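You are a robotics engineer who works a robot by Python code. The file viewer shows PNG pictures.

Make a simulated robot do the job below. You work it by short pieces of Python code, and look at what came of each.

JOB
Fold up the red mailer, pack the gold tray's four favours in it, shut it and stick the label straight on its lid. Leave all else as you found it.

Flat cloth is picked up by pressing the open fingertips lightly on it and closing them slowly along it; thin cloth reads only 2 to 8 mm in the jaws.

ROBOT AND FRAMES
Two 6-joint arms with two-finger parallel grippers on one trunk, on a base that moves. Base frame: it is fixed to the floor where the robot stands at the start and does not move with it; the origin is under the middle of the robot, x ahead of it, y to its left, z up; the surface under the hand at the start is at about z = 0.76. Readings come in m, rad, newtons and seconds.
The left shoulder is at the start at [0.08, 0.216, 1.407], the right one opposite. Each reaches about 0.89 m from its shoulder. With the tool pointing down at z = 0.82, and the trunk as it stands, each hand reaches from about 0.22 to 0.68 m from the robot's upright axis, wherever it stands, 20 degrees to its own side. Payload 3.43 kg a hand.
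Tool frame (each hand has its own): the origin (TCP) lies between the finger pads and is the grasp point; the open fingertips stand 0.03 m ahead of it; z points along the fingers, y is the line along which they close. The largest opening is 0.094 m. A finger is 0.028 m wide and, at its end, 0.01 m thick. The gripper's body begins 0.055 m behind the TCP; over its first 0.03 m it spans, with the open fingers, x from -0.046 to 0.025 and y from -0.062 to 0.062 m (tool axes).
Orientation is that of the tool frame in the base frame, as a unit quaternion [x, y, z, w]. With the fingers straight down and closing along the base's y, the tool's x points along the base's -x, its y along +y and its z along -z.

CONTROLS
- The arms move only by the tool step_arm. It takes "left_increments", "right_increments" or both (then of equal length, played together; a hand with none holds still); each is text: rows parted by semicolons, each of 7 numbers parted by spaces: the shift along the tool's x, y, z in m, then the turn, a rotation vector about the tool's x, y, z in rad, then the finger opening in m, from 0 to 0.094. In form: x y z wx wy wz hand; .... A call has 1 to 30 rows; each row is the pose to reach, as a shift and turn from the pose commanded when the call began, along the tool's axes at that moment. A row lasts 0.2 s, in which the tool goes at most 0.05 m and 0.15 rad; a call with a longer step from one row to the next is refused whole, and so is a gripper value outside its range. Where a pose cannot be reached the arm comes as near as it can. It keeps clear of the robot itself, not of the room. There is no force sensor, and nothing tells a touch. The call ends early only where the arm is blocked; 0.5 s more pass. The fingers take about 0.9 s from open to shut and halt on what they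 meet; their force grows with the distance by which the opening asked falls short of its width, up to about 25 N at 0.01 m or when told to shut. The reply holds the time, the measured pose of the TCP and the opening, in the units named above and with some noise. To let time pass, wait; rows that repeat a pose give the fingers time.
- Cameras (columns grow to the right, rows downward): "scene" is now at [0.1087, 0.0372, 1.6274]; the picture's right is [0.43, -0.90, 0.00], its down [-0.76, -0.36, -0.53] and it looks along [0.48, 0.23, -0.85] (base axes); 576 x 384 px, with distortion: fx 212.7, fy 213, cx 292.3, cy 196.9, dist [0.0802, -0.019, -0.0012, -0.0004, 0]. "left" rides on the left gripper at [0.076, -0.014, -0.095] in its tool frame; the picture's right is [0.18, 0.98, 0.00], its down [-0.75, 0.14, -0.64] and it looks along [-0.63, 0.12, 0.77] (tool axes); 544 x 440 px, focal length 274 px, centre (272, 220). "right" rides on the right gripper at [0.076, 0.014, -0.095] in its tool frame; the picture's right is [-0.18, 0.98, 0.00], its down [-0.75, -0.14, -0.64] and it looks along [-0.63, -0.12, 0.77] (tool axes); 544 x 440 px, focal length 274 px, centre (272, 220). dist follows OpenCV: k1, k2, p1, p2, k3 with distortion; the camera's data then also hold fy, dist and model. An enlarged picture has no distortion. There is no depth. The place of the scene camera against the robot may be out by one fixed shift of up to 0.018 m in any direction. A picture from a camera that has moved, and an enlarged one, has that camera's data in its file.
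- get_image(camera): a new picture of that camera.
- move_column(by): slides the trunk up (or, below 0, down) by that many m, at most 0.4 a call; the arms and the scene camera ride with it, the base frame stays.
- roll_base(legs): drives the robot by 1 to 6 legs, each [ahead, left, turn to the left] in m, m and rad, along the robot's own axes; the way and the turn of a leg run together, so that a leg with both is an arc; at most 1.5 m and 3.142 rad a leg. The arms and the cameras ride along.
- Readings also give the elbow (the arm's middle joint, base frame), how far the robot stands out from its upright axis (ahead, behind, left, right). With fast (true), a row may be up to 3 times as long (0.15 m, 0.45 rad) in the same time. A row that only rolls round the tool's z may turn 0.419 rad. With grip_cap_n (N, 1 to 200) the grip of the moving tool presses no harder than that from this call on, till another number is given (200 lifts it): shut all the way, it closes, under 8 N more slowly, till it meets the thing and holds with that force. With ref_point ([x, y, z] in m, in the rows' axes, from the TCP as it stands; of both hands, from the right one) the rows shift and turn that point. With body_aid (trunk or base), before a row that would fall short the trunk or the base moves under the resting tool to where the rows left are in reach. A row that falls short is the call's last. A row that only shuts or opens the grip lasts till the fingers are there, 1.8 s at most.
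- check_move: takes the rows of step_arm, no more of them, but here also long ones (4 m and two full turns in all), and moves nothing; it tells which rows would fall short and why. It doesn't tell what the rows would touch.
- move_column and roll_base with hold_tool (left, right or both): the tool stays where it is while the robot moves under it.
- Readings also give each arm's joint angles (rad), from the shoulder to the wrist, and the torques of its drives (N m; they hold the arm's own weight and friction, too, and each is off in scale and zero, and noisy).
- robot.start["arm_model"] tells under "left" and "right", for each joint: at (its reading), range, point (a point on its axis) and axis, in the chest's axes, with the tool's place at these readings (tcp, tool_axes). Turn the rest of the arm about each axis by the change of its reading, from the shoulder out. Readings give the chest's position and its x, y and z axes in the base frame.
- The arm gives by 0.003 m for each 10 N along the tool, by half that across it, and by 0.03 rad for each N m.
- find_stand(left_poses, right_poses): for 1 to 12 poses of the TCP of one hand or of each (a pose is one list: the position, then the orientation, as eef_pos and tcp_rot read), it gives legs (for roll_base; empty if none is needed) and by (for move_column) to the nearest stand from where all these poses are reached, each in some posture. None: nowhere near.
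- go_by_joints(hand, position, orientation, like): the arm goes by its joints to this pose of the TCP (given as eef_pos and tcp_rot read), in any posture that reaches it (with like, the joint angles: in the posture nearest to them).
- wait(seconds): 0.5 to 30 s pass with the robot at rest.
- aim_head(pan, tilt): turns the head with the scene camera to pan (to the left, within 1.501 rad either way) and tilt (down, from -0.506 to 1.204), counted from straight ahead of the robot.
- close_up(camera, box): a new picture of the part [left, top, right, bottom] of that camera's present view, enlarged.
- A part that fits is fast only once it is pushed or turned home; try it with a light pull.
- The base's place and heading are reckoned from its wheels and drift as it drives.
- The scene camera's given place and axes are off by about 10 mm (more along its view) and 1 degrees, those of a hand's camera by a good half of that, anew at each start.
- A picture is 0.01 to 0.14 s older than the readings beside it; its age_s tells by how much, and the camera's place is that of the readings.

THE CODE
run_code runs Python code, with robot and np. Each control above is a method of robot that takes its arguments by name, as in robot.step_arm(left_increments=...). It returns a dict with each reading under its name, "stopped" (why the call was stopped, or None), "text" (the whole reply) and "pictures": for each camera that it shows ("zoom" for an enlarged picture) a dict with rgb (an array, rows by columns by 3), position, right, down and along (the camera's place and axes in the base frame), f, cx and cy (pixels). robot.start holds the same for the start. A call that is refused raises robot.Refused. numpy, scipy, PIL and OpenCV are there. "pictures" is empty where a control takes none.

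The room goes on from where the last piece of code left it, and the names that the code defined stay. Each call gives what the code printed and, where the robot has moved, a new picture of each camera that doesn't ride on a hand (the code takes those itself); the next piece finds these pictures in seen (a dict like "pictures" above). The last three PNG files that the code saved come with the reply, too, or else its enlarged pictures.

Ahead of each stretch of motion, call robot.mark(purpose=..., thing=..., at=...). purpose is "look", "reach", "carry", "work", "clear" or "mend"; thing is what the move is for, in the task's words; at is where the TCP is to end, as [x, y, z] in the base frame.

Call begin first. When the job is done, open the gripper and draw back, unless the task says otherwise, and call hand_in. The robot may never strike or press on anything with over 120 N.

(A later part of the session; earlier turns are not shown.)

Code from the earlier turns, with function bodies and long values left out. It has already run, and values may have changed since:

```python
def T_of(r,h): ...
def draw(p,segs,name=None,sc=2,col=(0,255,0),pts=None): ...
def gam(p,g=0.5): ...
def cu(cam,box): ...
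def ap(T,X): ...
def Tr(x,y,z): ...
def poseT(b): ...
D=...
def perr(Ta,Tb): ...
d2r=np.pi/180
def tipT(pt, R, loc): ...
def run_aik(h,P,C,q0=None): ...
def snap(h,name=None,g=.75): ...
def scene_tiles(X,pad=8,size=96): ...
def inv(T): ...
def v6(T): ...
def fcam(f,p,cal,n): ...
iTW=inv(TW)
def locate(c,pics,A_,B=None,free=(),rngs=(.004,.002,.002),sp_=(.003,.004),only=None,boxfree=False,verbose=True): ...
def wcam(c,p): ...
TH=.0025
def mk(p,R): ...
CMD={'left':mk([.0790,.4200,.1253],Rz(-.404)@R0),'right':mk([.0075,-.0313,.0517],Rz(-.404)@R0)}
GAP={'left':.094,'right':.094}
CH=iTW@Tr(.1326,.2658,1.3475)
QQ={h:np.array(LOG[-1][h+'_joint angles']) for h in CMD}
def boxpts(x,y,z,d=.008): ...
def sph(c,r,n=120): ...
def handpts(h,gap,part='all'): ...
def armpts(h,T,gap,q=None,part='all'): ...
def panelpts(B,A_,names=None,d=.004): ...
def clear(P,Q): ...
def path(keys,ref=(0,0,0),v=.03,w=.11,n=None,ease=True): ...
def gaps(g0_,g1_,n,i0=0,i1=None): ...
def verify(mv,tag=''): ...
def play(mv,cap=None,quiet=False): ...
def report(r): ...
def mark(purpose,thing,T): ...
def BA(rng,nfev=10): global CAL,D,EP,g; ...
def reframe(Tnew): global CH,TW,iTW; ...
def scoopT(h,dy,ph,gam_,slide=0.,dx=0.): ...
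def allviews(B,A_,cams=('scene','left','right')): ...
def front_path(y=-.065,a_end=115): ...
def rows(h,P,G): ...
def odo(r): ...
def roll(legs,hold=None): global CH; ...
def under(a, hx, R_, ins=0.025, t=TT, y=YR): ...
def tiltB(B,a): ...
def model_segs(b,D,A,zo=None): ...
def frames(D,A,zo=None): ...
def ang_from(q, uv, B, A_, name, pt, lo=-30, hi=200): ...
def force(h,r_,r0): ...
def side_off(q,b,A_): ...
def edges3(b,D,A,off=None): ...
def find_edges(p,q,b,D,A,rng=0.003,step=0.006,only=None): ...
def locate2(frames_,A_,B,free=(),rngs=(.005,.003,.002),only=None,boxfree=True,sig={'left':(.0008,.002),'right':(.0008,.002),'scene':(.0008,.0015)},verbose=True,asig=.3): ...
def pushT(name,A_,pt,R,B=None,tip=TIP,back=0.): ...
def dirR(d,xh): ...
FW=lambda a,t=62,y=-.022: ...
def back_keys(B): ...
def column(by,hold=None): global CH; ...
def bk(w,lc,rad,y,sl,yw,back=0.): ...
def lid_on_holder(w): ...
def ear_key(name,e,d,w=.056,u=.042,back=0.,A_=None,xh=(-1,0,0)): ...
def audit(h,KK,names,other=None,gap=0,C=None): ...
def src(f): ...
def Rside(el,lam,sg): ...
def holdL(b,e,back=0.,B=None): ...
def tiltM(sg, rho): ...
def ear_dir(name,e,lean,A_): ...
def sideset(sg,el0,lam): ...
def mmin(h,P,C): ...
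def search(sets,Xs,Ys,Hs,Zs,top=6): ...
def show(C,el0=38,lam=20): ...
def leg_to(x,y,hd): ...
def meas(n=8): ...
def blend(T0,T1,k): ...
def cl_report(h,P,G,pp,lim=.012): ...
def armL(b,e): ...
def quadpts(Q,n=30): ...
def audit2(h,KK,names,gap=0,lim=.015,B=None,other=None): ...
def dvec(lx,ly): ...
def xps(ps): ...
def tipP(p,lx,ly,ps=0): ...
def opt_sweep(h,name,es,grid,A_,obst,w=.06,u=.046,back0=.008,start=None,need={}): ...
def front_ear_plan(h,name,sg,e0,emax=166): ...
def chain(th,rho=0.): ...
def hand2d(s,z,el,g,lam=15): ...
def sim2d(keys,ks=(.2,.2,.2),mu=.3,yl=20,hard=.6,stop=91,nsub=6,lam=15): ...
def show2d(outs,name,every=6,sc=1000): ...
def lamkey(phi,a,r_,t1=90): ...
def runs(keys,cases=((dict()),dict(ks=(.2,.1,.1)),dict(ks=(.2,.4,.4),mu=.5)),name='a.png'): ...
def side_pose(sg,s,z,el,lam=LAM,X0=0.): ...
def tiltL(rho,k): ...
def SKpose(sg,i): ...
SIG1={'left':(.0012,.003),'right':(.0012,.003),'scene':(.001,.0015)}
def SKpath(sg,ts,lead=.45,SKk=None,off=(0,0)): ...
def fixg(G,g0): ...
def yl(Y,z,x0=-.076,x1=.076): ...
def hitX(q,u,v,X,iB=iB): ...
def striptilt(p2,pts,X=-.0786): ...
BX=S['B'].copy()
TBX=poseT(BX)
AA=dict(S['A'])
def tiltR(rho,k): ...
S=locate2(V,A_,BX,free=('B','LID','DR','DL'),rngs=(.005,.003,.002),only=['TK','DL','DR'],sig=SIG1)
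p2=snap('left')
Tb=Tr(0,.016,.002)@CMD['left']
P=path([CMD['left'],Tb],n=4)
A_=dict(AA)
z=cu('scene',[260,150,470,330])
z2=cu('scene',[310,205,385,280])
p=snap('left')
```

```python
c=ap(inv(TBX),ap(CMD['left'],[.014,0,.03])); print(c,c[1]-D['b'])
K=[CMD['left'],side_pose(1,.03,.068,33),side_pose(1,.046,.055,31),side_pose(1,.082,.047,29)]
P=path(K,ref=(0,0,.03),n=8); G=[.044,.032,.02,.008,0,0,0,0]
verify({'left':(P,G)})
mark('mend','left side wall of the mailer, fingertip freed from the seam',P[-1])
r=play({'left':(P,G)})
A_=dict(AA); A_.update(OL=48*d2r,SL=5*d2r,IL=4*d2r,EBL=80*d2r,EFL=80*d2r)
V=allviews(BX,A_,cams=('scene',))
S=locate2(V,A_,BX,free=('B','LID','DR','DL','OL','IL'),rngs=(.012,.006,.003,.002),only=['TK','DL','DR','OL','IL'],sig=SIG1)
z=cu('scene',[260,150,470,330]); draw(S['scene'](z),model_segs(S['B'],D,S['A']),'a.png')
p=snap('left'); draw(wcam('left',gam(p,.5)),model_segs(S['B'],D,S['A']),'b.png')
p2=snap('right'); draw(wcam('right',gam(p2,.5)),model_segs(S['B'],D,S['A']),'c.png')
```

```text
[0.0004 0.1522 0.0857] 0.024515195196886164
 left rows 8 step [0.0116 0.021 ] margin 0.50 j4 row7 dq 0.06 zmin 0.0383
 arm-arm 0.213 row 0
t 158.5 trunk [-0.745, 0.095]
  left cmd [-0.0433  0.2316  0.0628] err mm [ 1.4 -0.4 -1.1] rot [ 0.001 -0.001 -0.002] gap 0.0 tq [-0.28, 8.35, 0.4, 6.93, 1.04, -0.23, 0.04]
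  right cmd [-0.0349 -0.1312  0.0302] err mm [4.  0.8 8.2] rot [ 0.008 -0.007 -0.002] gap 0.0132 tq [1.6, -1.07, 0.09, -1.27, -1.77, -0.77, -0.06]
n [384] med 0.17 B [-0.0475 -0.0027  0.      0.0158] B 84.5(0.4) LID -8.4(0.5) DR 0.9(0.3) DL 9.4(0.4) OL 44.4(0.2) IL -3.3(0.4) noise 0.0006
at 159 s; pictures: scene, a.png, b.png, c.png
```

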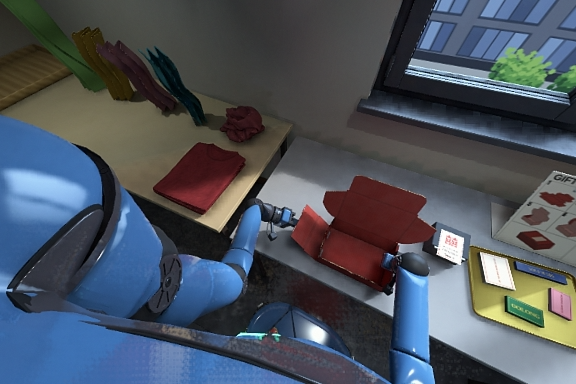

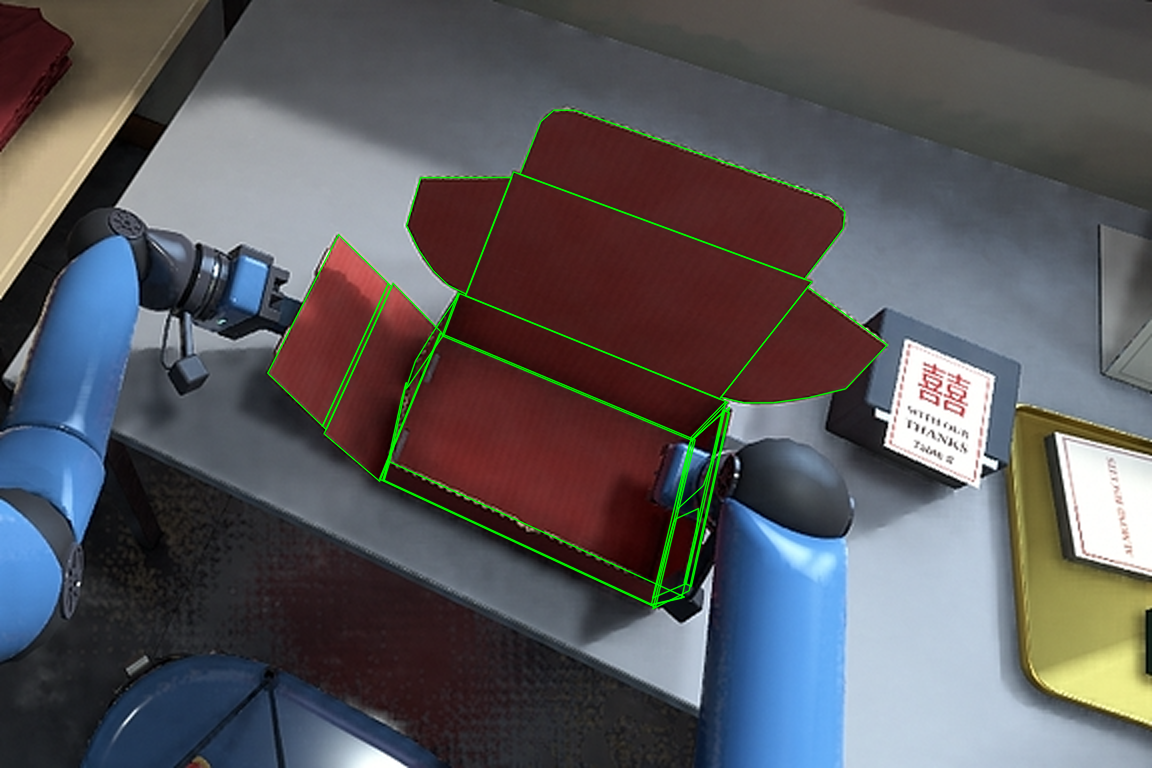

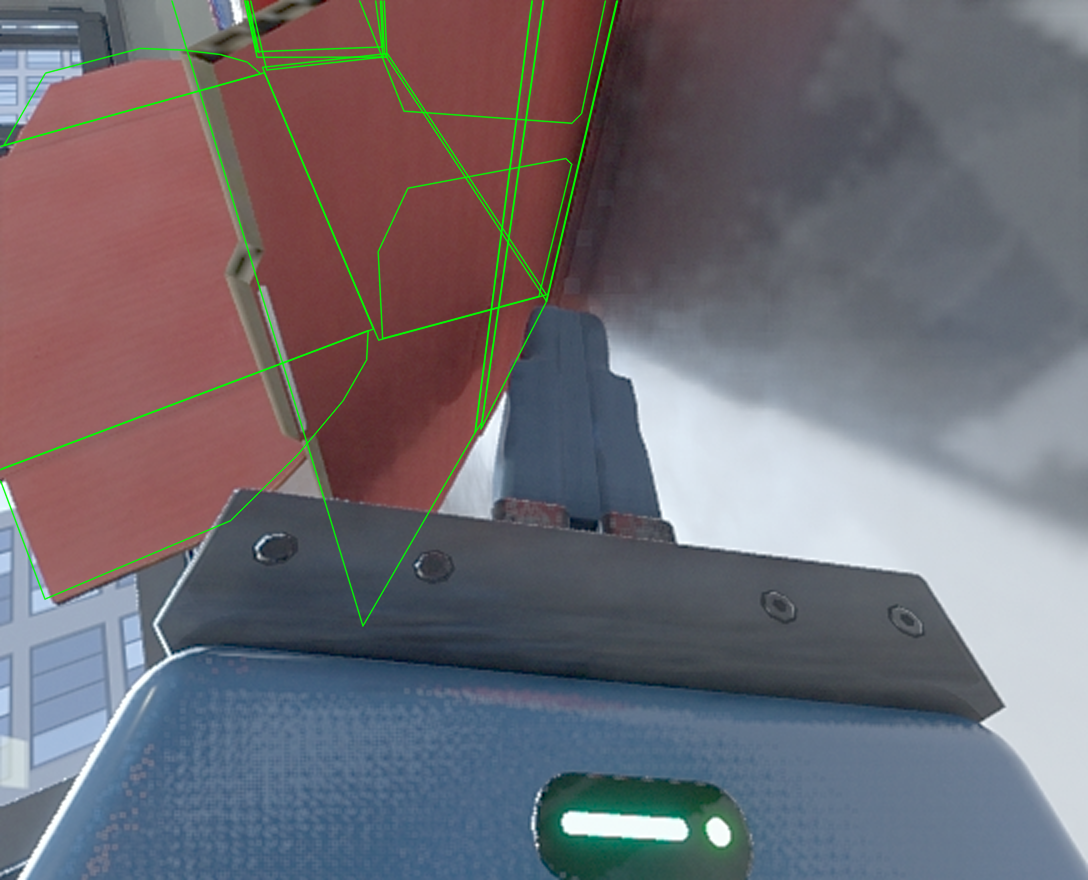

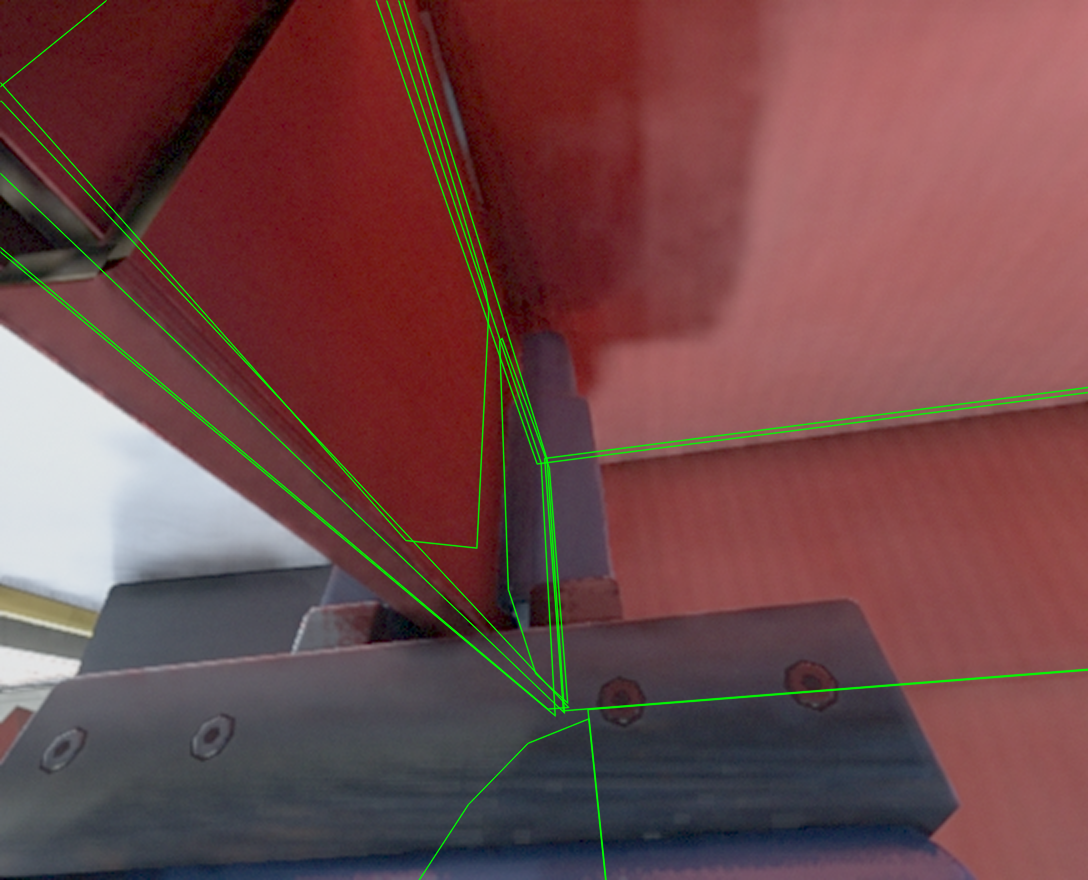

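```python
A_=dict(S['A']); V=allviews(S['B'],A_)
S=locate2(V,A_,np.array([-.045,-.003,0,.015]),free=('B','LID','DR','DL','OL','IL'),rngs=(.005,.003,.002),only=['TK','DL','DR','OL','IL','base'],sig=SIG1)
for h in CMD: print(h,perr(CMD[h],S[h+'_tool']))
MS=meas(); print([perr(CMD[h],MS[h]) for h in CMD])
s_=src(sim2d).replace('def sim2d(keys,','def sim2d(keys,init=(0,0,0),').replace('th=np.zeros(3); th0=np.zeros(3);','th=np.array(init)*d2r; th0=th.copy();')
exec(s_)
SK2=[(0,.082,.047,29,0),(0,.087,.063,29,0),(0,.08,.08,29,0),(0,.061,.09,29,.006),(0,.04,.093,30,.02),(0,.019,.091,31,.034),(0,.001,.088,33,.046)]+[lamkey(*k,t1=89) for k in [(60,.023,.033),(75,.03,.037),(92,.036,.04)]]
I0=(47,2,2)
outs=runs(SK2,cases=(dict(init=I0),dict(init=I0,ks=(.2,.1,.1)),dict(init=I0,ks=(.2,.4,.4),mu=.5),dict(init=I0,mu=1.)))
for o in outs:
    print([ (lambda w_,u: round(float((w_[:,2]*u[:,2]).sum()/max(w_[:,2].sum(),1e-9)),3))(o[i][4],o[i][6]) for i in range(0,len(o),10)])
```

```text
n [438, 97, 11] med 0.23 B [-0.0454 -0.0034  0.      0.0161] B 85.0(0.3) LID -9.1(0.4) DR 0.4(0.2) DL 8.7(0.3) OL 44.8(0.1) IL -4.0(0.2) noise 0.0019
left [ 0.0018  0.0003  0.     -0.0012 -0.0011 -0.0045]
right [ 0.0057  0.0024  0.0082  0.0076 -0.0048 -0.0014]
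[array([ 0.0041, -0.    ,  0.0003, -0.0017, -0.0008, -0.0006]), array([ 0.0057,  0.0024,  0.0081,  0.0076, -0.0048, -0.0014])]
0 [44, 1, 1] 0.0N  [44, 1, 1] 0.0N  [44, 2, 2] 0.0N  [44, 1, 1] 0.0N
1 [44, 1, 1] 0.0N  [44, 1, 1] 0.0N  [44, 2, 2] 0.0N  [44, 1, 1] 0.0N
2 [49, 3, 3] 0.1N  [48, 3, 3] 0.1N  [49, 2, 2] 0.1N  [49, 3, 3] 0.1N
3 [59, 6, 5] 0.4N  [57, 9, 8] 0.4N  [60, 4, 4] 0.4N  [58, 6, 6] 0.5N
4 [70, 9, 8] 0.8N  [67, 15, 13] 0.7N  [72, 6, 5] 0.8N  [70, 9, 8] 0.8N
5 [82, 12, 10] 1.1N  [76, 21, 18] 0.9N  [84, 7, 6] 1.1N  [82, 11, 10] 1.0N
6 [90, 15, 13] 1.3N  [80, 34, 24] 1.1N  [91, 13, 11] 2.2N  [91, 14, 12] 1.1N
7 [91, 31, 23] 2.3N  [89, 34, 25] 2.0N  [92, 29, 22] 4.5N  [91, 31, 22] 2.2N
8 [91, 40, 30] 2.4N  [89, 42, 33] 2.1N  [92, 39, 29] 4.9N  [91, 41, 29] 2.3N
9 [91, 49, 39] 2.5N  [89, 50, 41] 2.6N  [92, 49, 38] 5.2N  [91, 51, 37] 2.5N
[0.0, 0.0, 0.0, 0.045, 0.032, 0.032, 0.031, 0.026, 0.026, 0.026, 0.026, 0.028, 0.03, 0.026, 0.03, 0.032, 0.034, 0.035, 0.037]
[0.0, 0.0, 0.0, 0.045, 0.032, 0.032, 0.03, 0.027, 0.027, 0.028, 0.03, 0.025, 0.032, 0.033, 0.033, 0.035, 0.037, 0.038, 0.04]
[0.0, 0.0, 0.0, 0.045, 0.032, 0.032, 0.031, 0.027, 0.025, 0.025, 0.025, 0.026, 0.029, 0.026, 0.029, 0.031, 0.033, 0.034, 0.036]
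[0.0, 0.0, 0.0, 0.045, 0.032, 0.032, 0.031, 0.026, 0.026, 0.026, 0.026, 0.027, 0.029, 0.026, 0.03, 0.032, 0.033, 0.035, 0.036]
at 159 s; pictures: a.png
```

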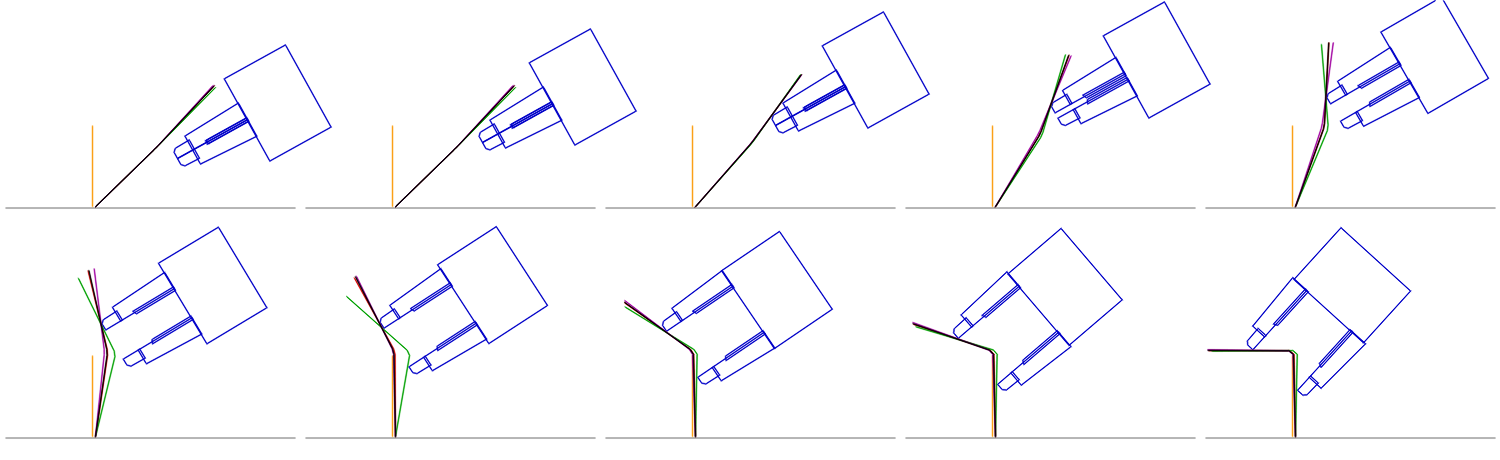

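```python
BX=S['B'].copy(); TBX=poseT(BX); AA=dict(S['A'])
LX=[(15,0)]*10
ts=[.5,1.1,1.7,2.3,2.85,3.4,3.95,4.5,5,5.5,6,6.4,6.75,7]
P,G=SKpath(1,ts,SKk=SK2); G=fixg(G,0); print(np.round(G,4))
HR2=Tr(.004,.003,-.001)@CMD['right']
mv={'left':(P,G),'right':([blend(CMD['right'],HR2,.5),HR2],[0,0])}; verify(mv)
mark('work','left side wall of the mailer, folded up',P[-1])
r=play(mv)
A_=dict(AA); A_.update(OL=90*d2r,SL=30*d2r,IL=22*d2r,EBL=90*d2r,EFL=90*d2r)
z=cu('scene',[260,150,470,330]); draw(S['scene'](z),model_segs(BX,D,A_),'a.png')
p=snap('left'); draw(wcam('left',gam(p,.6)),model_segs(BX,D,A_),'b.png')
z2=cu('scene',[310,205,385,280]); draw(S['scene'](gam(z2,.45)),[],'c.png')
```

```text
[0.     0.     0.     0.0039 0.0094 0.0178 0.0257 0.0333 0.0397 0.0455 0.0509 0.0546 0.0546 0.0546]
 left rows 14 step [0.0127 0.0177] margin 0.44 j4 row2 dq 0.05 zmin 0.0461
 right rows 2 step [0.0025 0.    ] margin 0.78 j4 row0 dq 0.03 zmin -0.0037
 arm-arm 0.171 row 13
t 161.7 trunk [-0.745, 0.095]
  left cmd [-0.042   0.138   0.0995] err mm [-0.1 -0.6  0.5] rot [-0.003 -0.006  0.002] gap 0.0549 tq [-1.75, 7.63, -0.05, 7.38, 1.15, -0.18, -0.02]
  right cmd [-0.0309 -0.1282  0.0292] err mm [ 0.3 -1.8  9. ] rot [ 0.004 -0.009 -0.003] gap 0.0132 tq [-0.47, 3.16, 0.08, 0.88, 0.82, 0.67, -0.03]
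at 162 s; pictures: scene, a.png, b.png, c.png
```

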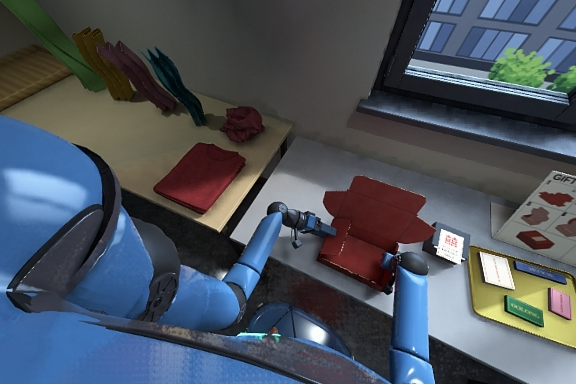

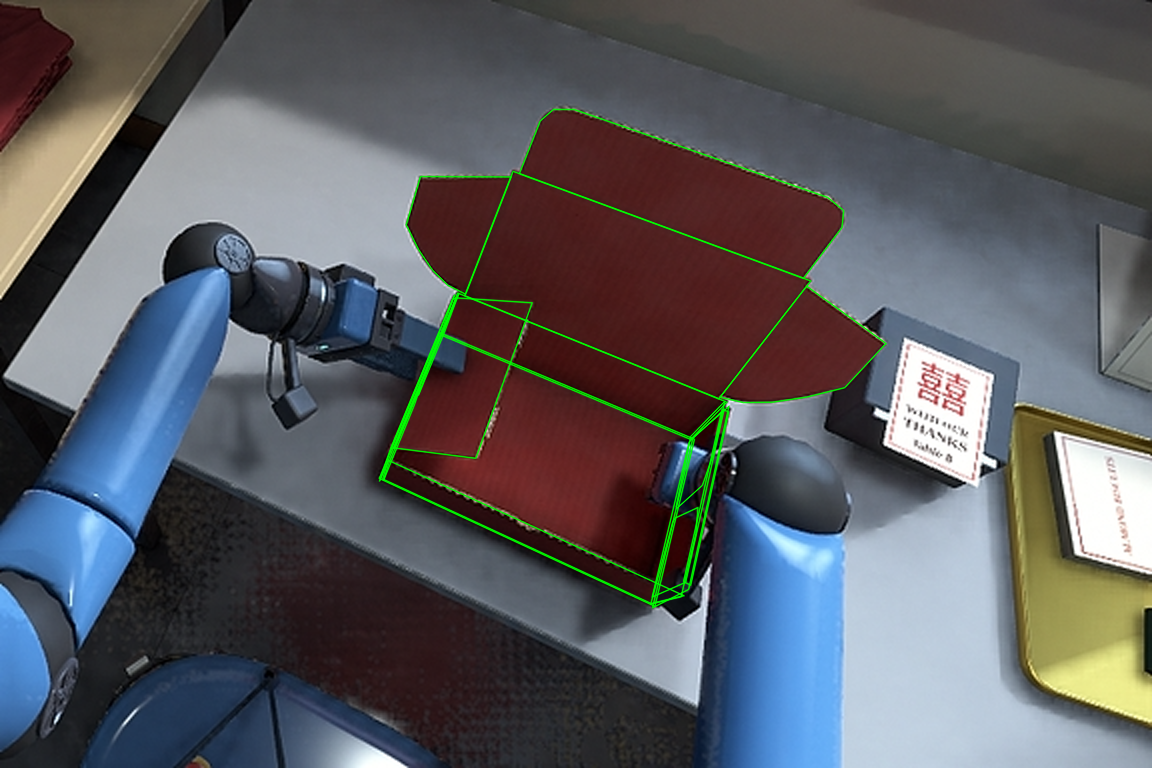

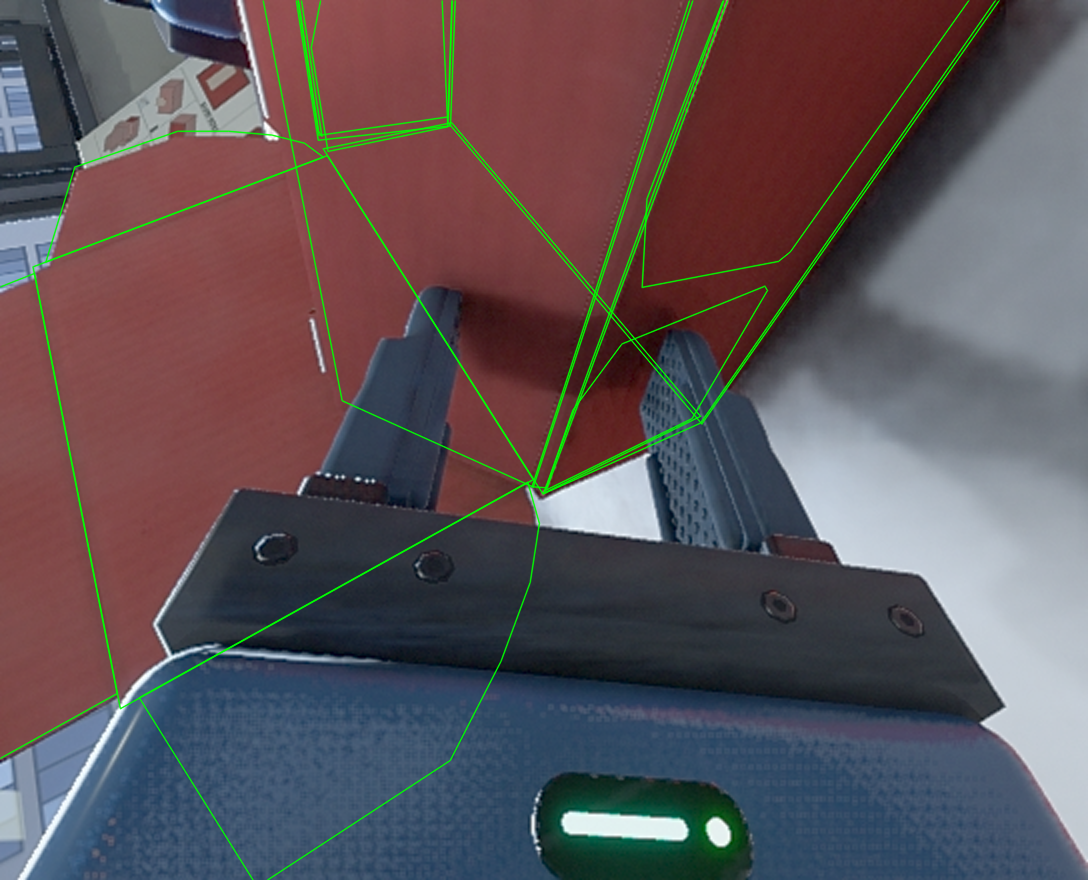

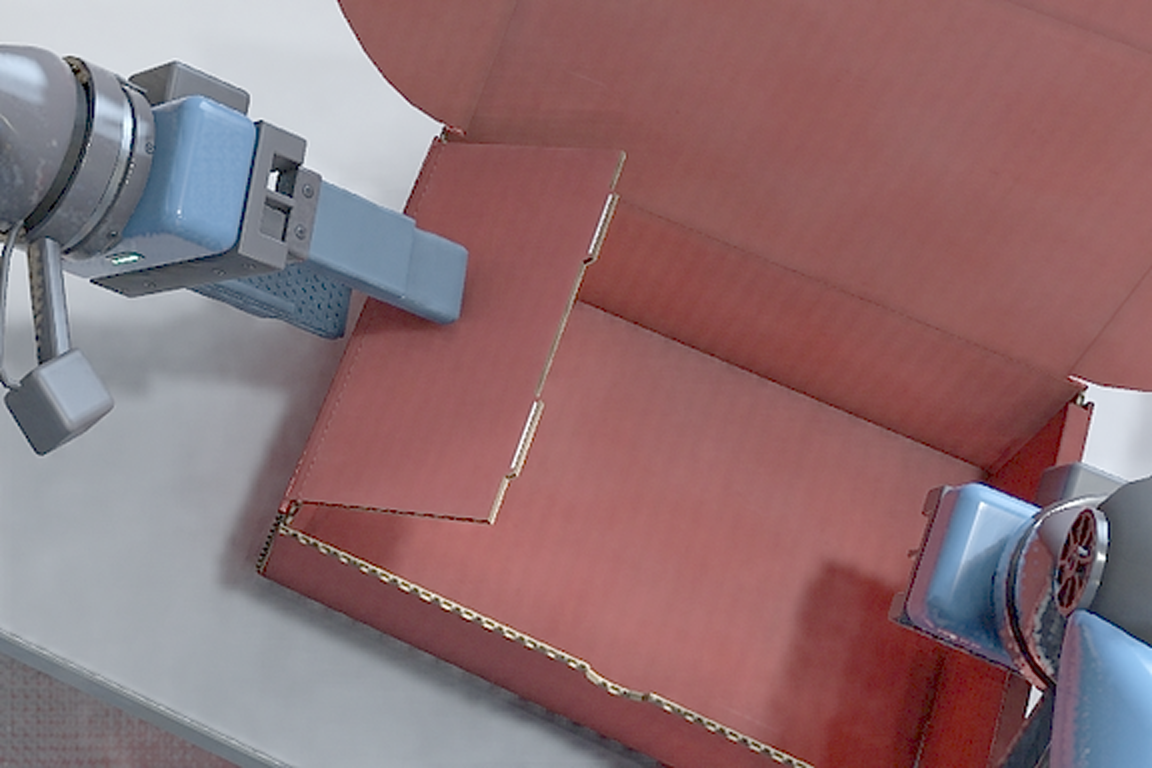

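```python
SK3=[lamkey(*k,t1=89) for k in [(60,.023,.033),(75,.03,.037),(92,.036,.04),(115,.044,.046),(138,.052,.053),(153,.063,.063),(162,.073,.073)]]
print(np.round(SK3,4))
LX=[(15,0),(15,0),(16,0),(17,0),(19,0),(20,0),(21,0)]
ts=[.35,.8,1.3,1.8,2.3,2.75,3.2,3.65,4.1,4.6,5.1,5.6,6]
P,G=SKpath(1,ts,lead=.25,SKk=SK3); G=fixg(G,GAP['left']); print(np.round(G,4))
T2=side_pose(1,-.0025,.0098,90,21,0)
P+=[blend(P[-1],T2,.45),blend(P[-1],T2,.85),T2,T2]; G+=[.022,.012,0,0]
mv={'left':(P,G)}; verify(mv)
mark('work','left inner wall of the mailer, rolled over and pressed out',T2)
r=play(mv,cap=200)
def yl(Y,z,x0=-.076,x1=.076): return ap(TBX,np.array([[x0,Y,z],[x1,Y,z]]))
p=cu('left',[164,0,544,307]); q=wcam('left',gam(p,.42))
draw(q,[yl(.1207,0,-.03,-.02),yl(.1157,0,-.03,-.02),yl(.1107,0,-.03,-.02),yl(.1207,.0825,-.06,-.05),yl(.129,.0825,-.06,-.05)],'a.png')
z2=cu('scene',[310,205,385,280]); draw(S['scene'](gam(z2,.45)),[],'b.png')
```

```text
[[ 0.     -0.0133  0.0812 34.1529  0.0557]
 [ 0.     -0.0175  0.0742 40.5373  0.0605]
 [ 0.     -0.0203  0.0655 47.7324  0.0604]
 [ 0.     -0.022   0.052  58.2203  0.0562]
 [ 0.     -0.0196  0.0373 69.1713  0.0457]
 [ 0.     -0.0166  0.0229 75.5     0.0375]
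 [ 0.     -0.0139  0.0109 80.      0.031 ]]
[0.0595 0.0595 0.0595 0.0595 0.0595 0.0562 0.0519 0.0467 0.0426 0.0386 0.0351 0.0351 0.031 ]
 left rows 17 step [0.0068 0.0938] margin 0.70 j4 row0 dq 0.12 zmin 0.0064
 arm-arm 0.151 row 15
t 165.6 trunk [-0.745, 0.095]
  left cmd [-0.0451  0.1218  0.0428] err mm [ 0.7 -3.2  4.3] rot [-0.019 -0.008  0.003] gap 0.0162 tq [0.56, 4.51, 0.07, 2.54, -0.6, -0.31, -0.18]
  right cmd [-0.0309 -0.1282  0.0292] err mm [ 1.4 -1.7  7.2] rot [ 0.004 -0.009 -0.003] gap 0.013 tq [-1.06, 3.06, 0.29, 0.01, 0.41, 0.1, 0.02]
at 166 s; pictures: scene, a.png, b.png
```

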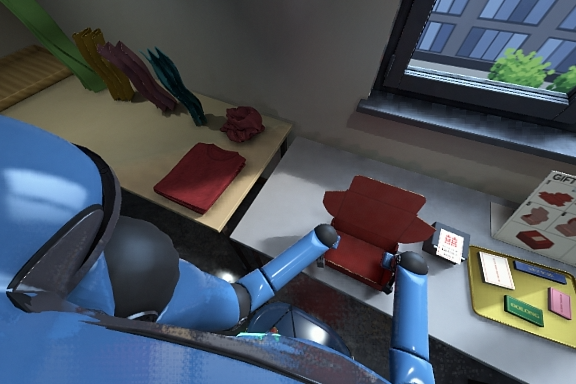

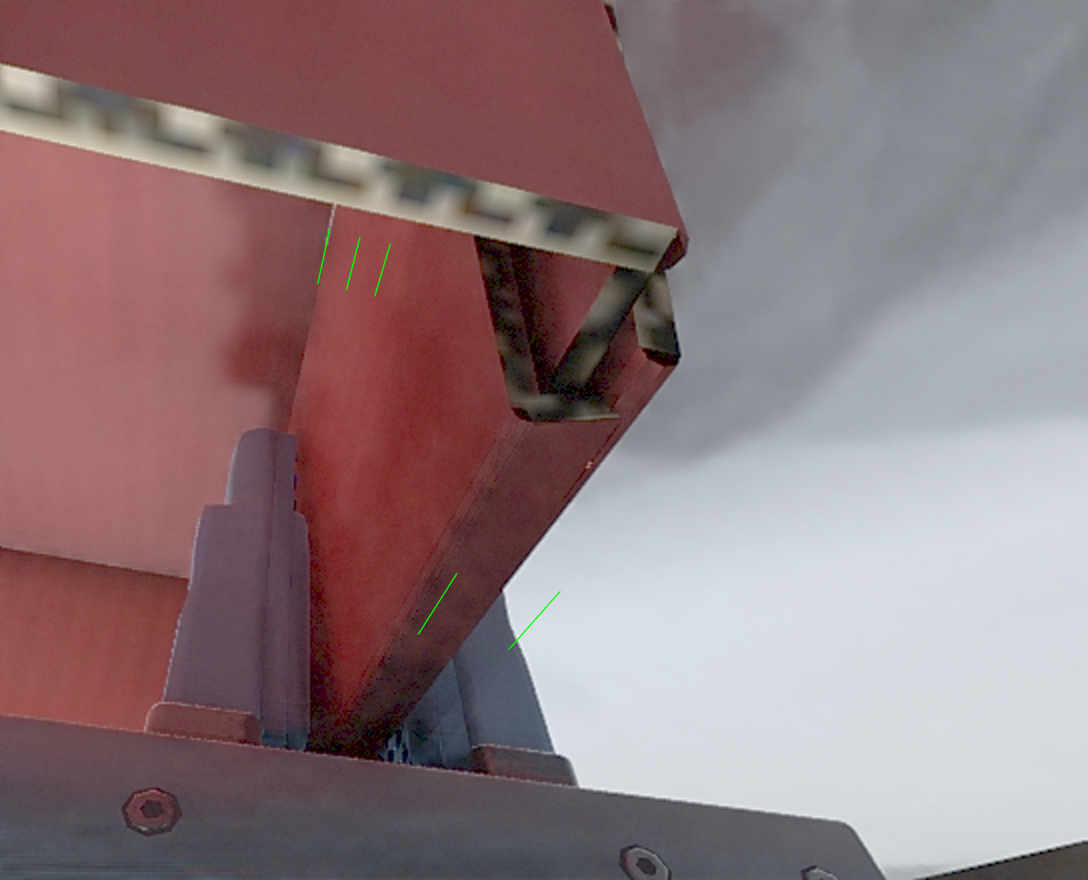

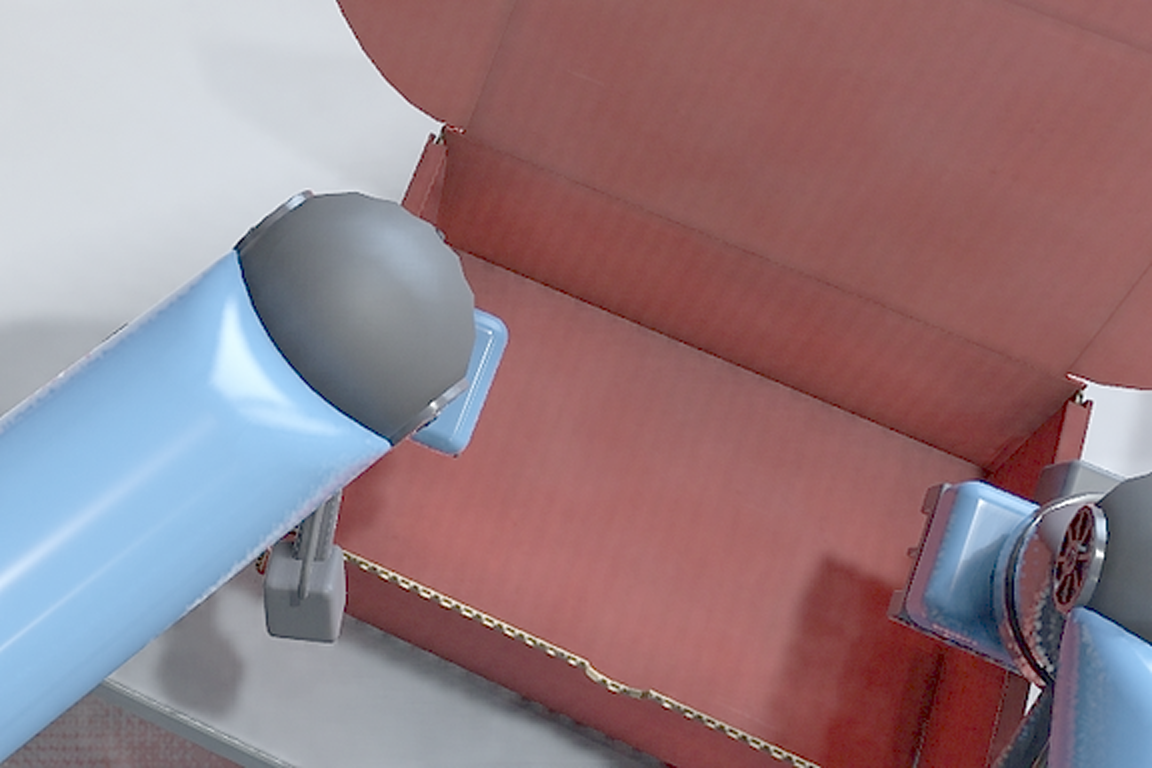

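```python
T2=side_pose(1,-.0018,.0062,90,16.5,0)
P=[Tr(0,0,.003)@CMD['left']]+path([Tr(0,0,.003)@CMD['left'],T2],ref=(0,0,.03),n=3)+[T2]
G=[.026]*4+[0]
mark('work','left inner wall of the mailer, tabs pressed into their slots',T2)
r=play({'left':(P,G)})
p=cu('left',[164,0,544,307]); q=wcam('left',gam(p,.42))
draw(q,[yl(.1207,0,-.03,-.02),yl(.1157,0,-.03,-.02),yl(.1107,0,-.03,-.02),yl(.1207,.0825,-.06,-.05),yl(.129,.0825,-.06,-.05)],'a.png')
```

```text
t 167.6 trunk [-0.745, 0.095]
  left cmd [-0.0426  0.1225  0.0389] err mm [ 0.4 -2.5  1. ] rot [ 0.    -0.008  0.001] gap 0.0132 tq [-0.6, 8.33, 0.04, 6.18, 0.16, 0.19, -0.12]
  right cmd [-0.0309 -0.1282  0.0292] err mm [ 0.5 -0.   7.2] rot [ 0.004 -0.006  0.001] gap 0.013 tq [-0.85, 3.12, 0.33, 1.18, 0.06, 0.15, 0.07]
at 168 s; pictures: scene, a.png
```

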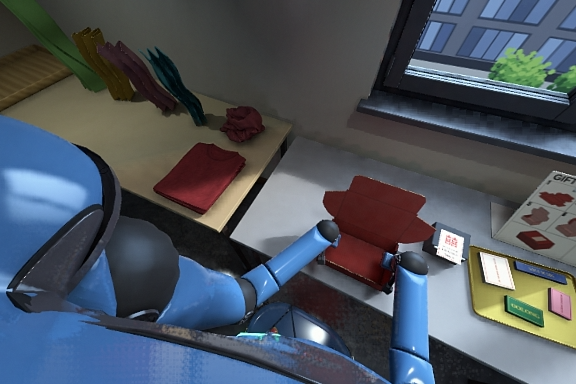

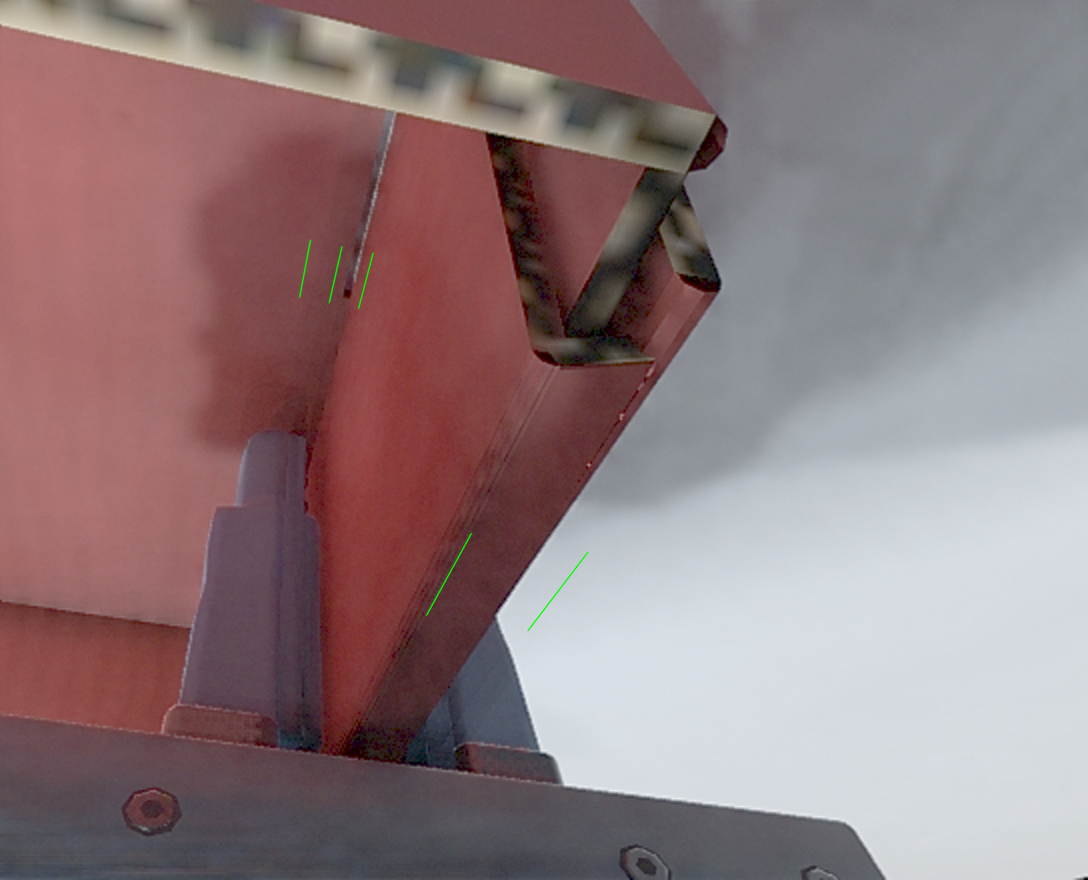

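```python
K=[CMD['left'],side_pose(1,-.003,.004,90,20,.002),side_pose(1,-.0035,.002,90,24,.003),side_pose(1,-.0035,-.003,90,25,.004),side_pose(1,-.0035,-.008,90,25,.005)]
P=path(K,ref=(0,0,.03),n=7)
mark('work','top of the left side wall, pressed down',P[-1])
r=play({'left':(P,[0]*len(P))},cap=10)
print(ap(inv(TBX),ap(iTW@T_of(r,'left'),[.014,0,.03])))
p=cu('left',[300,100,544,297]); draw(wcam('left',gam(p,.42)),[],'a.png')
T5=side_pose(1,-.003,.012,90,19,.002)
P=[CMD['left']]+path([CMD['left'],side_pose(1,-.003,.007,90,23,.004),T5],ref=(0,0,.03),n=3)
mark('work','left side wall, checking that its tabs hold',T5)
r=play({'left':(P,[.03]*len(P))},cap=200)
p=cu('left',[164,0,544,307]); draw(wcam('left',gam(p,.42)),[],'b.png')
```

```text
t 169.4 trunk [-0.745, 0.095]
  left cmd [-0.0424  0.1208  0.0251] err mm [ 1.1  0.1 12.3] rot [-0.004  0.023  0.007] gap 0.014 tq [-4.26, -0.99, 0.09, -3.32, 2.51, 0.02, -0.11]
  right cmd [-0.0309 -0.1282  0.0292] err mm [ 0.5 -0.   7.2] rot [ 0.003 -0.008  0.001] gap 0.013 tq [-0.43, 2.34, 0.24, 0.85, 0.57, -0.3, -0.07]
[0.0054 0.1241 0.0043]
t 171.8 trunk [-0.745, 0.095]
  left cmd [-0.042   0.1213  0.0449] err mm [ 0.3 -0.2 -1.1] rot [ 0.001 -0.001  0.   ] gap 0.0301 tq [0.5, 8.69, 0.06, 7.07, -0.08, 0.44, -0.07]
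  right cmd [-0.0309 -0.1282  0.0292] err mm [ 0.6 -0.1  7.2] rot [ 0.004 -0.006  0.001] gap 0.013 tq [0.02, 3.06, 0.69, 0.56, 0.16, 0.1, -0.05]
at 172 s; pictures: scene, a.png, b.png
```

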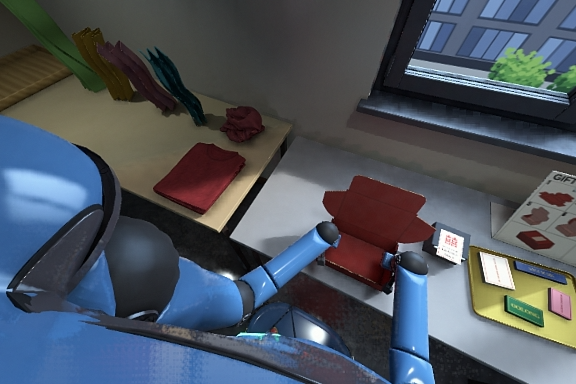

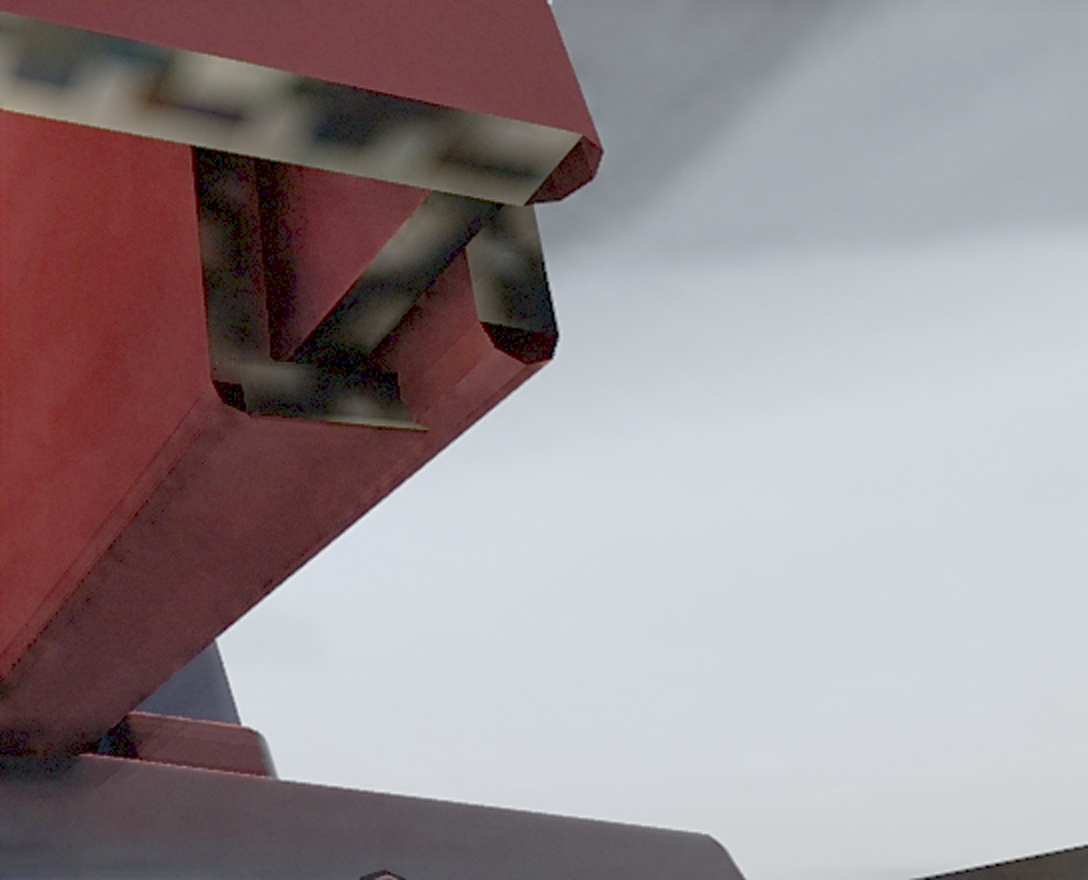

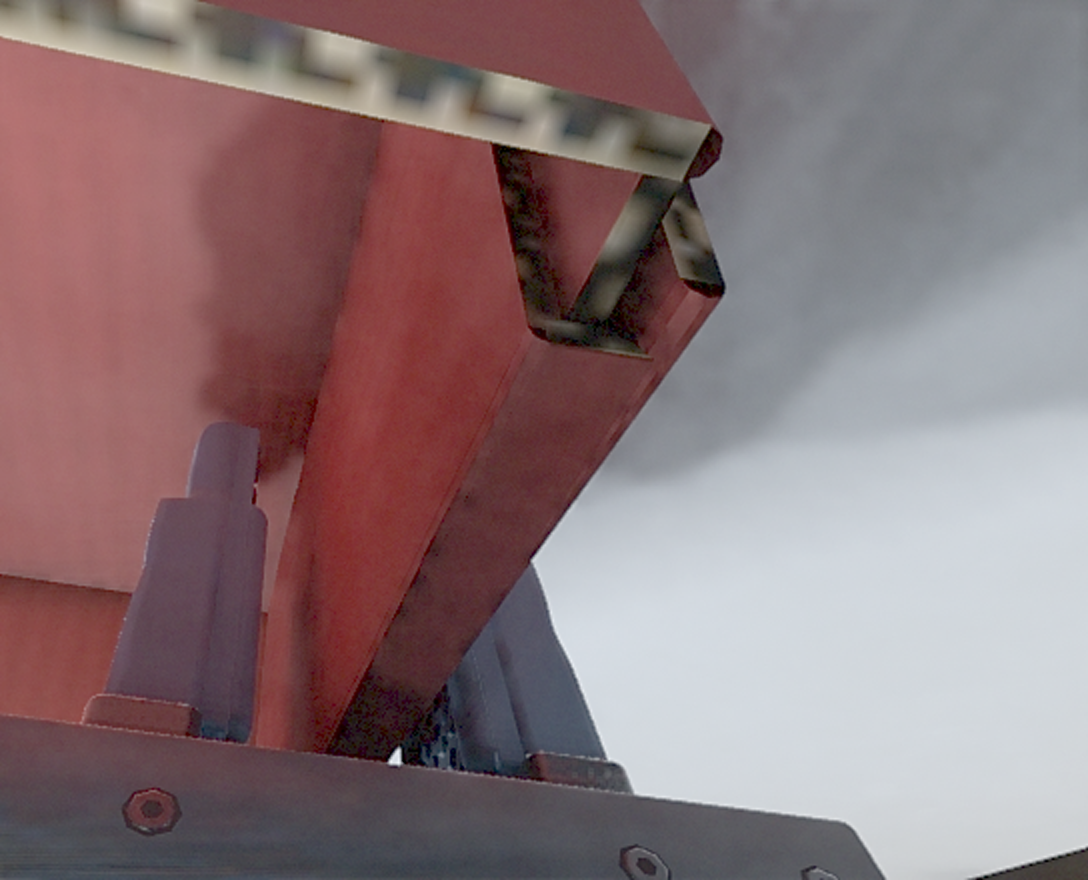

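```python
AA.update(OL=90*d2r,SL=90*d2r,IL=90*d2r,EBL=90*d2r,EFL=90*d2r,F=84*d2r)
V=allviews(BX,AA,cams=('scene',))
S=locate2(V,AA,BX,free=('B','LID','DR','DL','TK'),rngs=(.005,.003,.002),only=['TK','DL','DR'],sig=SIG1,boxfree=False)
AA=dict(S['A'])
z=cu('scene',[300,160,450,310]); draw(S['scene'](z),model_segs(BX,D,AA),'a.png')
def pinchT(name,A_,pt,dirv,flip=1,back=0.,B=None):
    Fp=poseT(BX if B is None else B)@frames(D,A_)[name]; zz=np.r_[dirv,0.]/np.linalg.norm(dirv); y=np.array([0,0,1.*flip]); R=np.eye(4); R[:3,:3]=np.stack([np.cross(y,zz),y,zz],1)
    return Fp@tipT([pt[0],pt[1],-TH/2],R,[0,0,.03+back])
def tuckK(tau,flip,gm=55,back=0.):
    A_=dict(AA); A_['TK']=tau*d2r; return pinchT('TK',A_,(.04,.087),(-np.cos(gm*d2r),-np.sin(gm*d2r)),flip,back),A_
oth=armpts('right',CMD['right'],.013,QQ['right'])
for flip in(1,-1):
    for gm in(50,62):
        KK=[tuckK(0,flip,gm,.05)]+[tuckK(t,flip,gm) for t in(0,30,60,90,115)]
        P=path([CMD['left'],KK[0][0]],n=20)+[k for k,a in KK]; Q,M=run_aik('left',P,CH,QQ['left'])
        print(flip,gm,'x',KK[0][0][:3,0],'rot',np.linalg.norm(v6(inv(CMD['left'])@KK[0][0])[3:]).round(2)); print(Q[[19,21,23,25]].round(2),M[19:].min(1).round(2))
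        if gm==50: audit2('left',KK,['LID','DL','OL','F'],gap=.003,other=oth)
```

```text
n [218] med 0.21 B [-0.0454 -0.0034  0.      0.0161] B 87.6(1.3) LID -12.4(1.6) DR 0.4(0.4) DL 9.7(0.4) TK 0.4(0.5) noise 0.0007
1 50 x [ 0.2053 -0.6396  0.7408] rot 2.03
[[ 0.07  0.64  0.    1.27  0.97 -1.98  2.01]
 [-0.    0.59  0.    1.25  0.94 -1.89  2.  ]
 [-0.01  0.05  0.    1.89  0.91 -1.29  1.25]
 [-0.01 -0.09  0.    1.5   1.85 -0.9  -0.44]] [0.03 0.03 0.12 0.34 0.68 0.78 1.01]
0 m0.03 [0.144 0.125 0.303] body {} fing {} z0.290 arms 0.262
1 m0.12 [0.135 0.087 0.272] body {} fing {} z0.259 arms 0.221
2 m0.34 [0.115 0.087 0.272] body {} fing {} z0.259 arms 0.203
3 m0.68 [0.097 0.087 0.262] body {} fing {} z0.241 arms 0.190
4 m0.78 [0.087 0.087 0.244] body {} fing {} z0.207 arms 0.183
5 m1.01 [0.086 0.087 0.226] body {} fing {} z0.150 arms 0.183
1 62 x [ 0.2323 -0.4658  0.8539] rot 2.15
[[ 0.13  0.58  0.    1.21  1.14 -1.89  1.95]
 [ 0.05  0.54  0.    1.2   1.12 -1.8   1.94]
 [ 0.06  0.11  0.    1.72  1.16 -1.38  1.07]
 [ 0.07  0.02  0.    1.41  1.72 -1.17 -0.35]] [0.11 0.11 0.2  0.38 0.63 0.84 0.84]
-1 50 x [-0.2053  0.6396 -0.7408] rot 1.59
[[ 0.07  0.64  0.    1.27  0.97 -1.98 -1.13]
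 [-0.    0.59  0.    1.25  0.94 -1.89 -1.15]
 [-0.01  0.05  0.    1.89  0.91 -1.29 -1.9 ]
 [-0.01 -0.09  0.    1.5   1.85 -0.9  -3.58]] [ 0.03  0.03  0.12  0.34  0.68  0.33 -0.57]
0 m0.03 [0.144 0.125 0.303] body {} fing {} z0.290 arms 0.262
1 m0.12 [0.135 0.087 0.272] body {} fing {} z0.259 arms 0.221
2 m0.34 [0.115 0.087 0.272] body {} fing {} z0.259 arms 0.203
3 m0.68 [0.097 0.087 0.262] body {} fing {} z0.241 arms 0.190
4 m0.33 [0.087 0.087 0.244] body {} fing {} z0.207 arms 0.183
5 m-0.57 [0.086 0.087 0.226] body {} fing {} z0.150 arms 0.183
-1 62 x [-0.2323  0.4658 -0.8539] rot 1.63
[[ 0.13  0.58  0.    1.21  1.14 -1.9  -1.19]
 [ 0.05  0.54  0.    1.2   1.12 -1.8  -1.2 ]
 [ 0.06  0.11  0.    1.72  1.16 -1.38 -2.07]
 [ 0.07  0.02  0.    1.41  1.72 -1.17 -3.49]] [ 0.11  0.11  0.2   0.38  0.63  0.21 -0.49]
at 172 s; pictures: a.png
```

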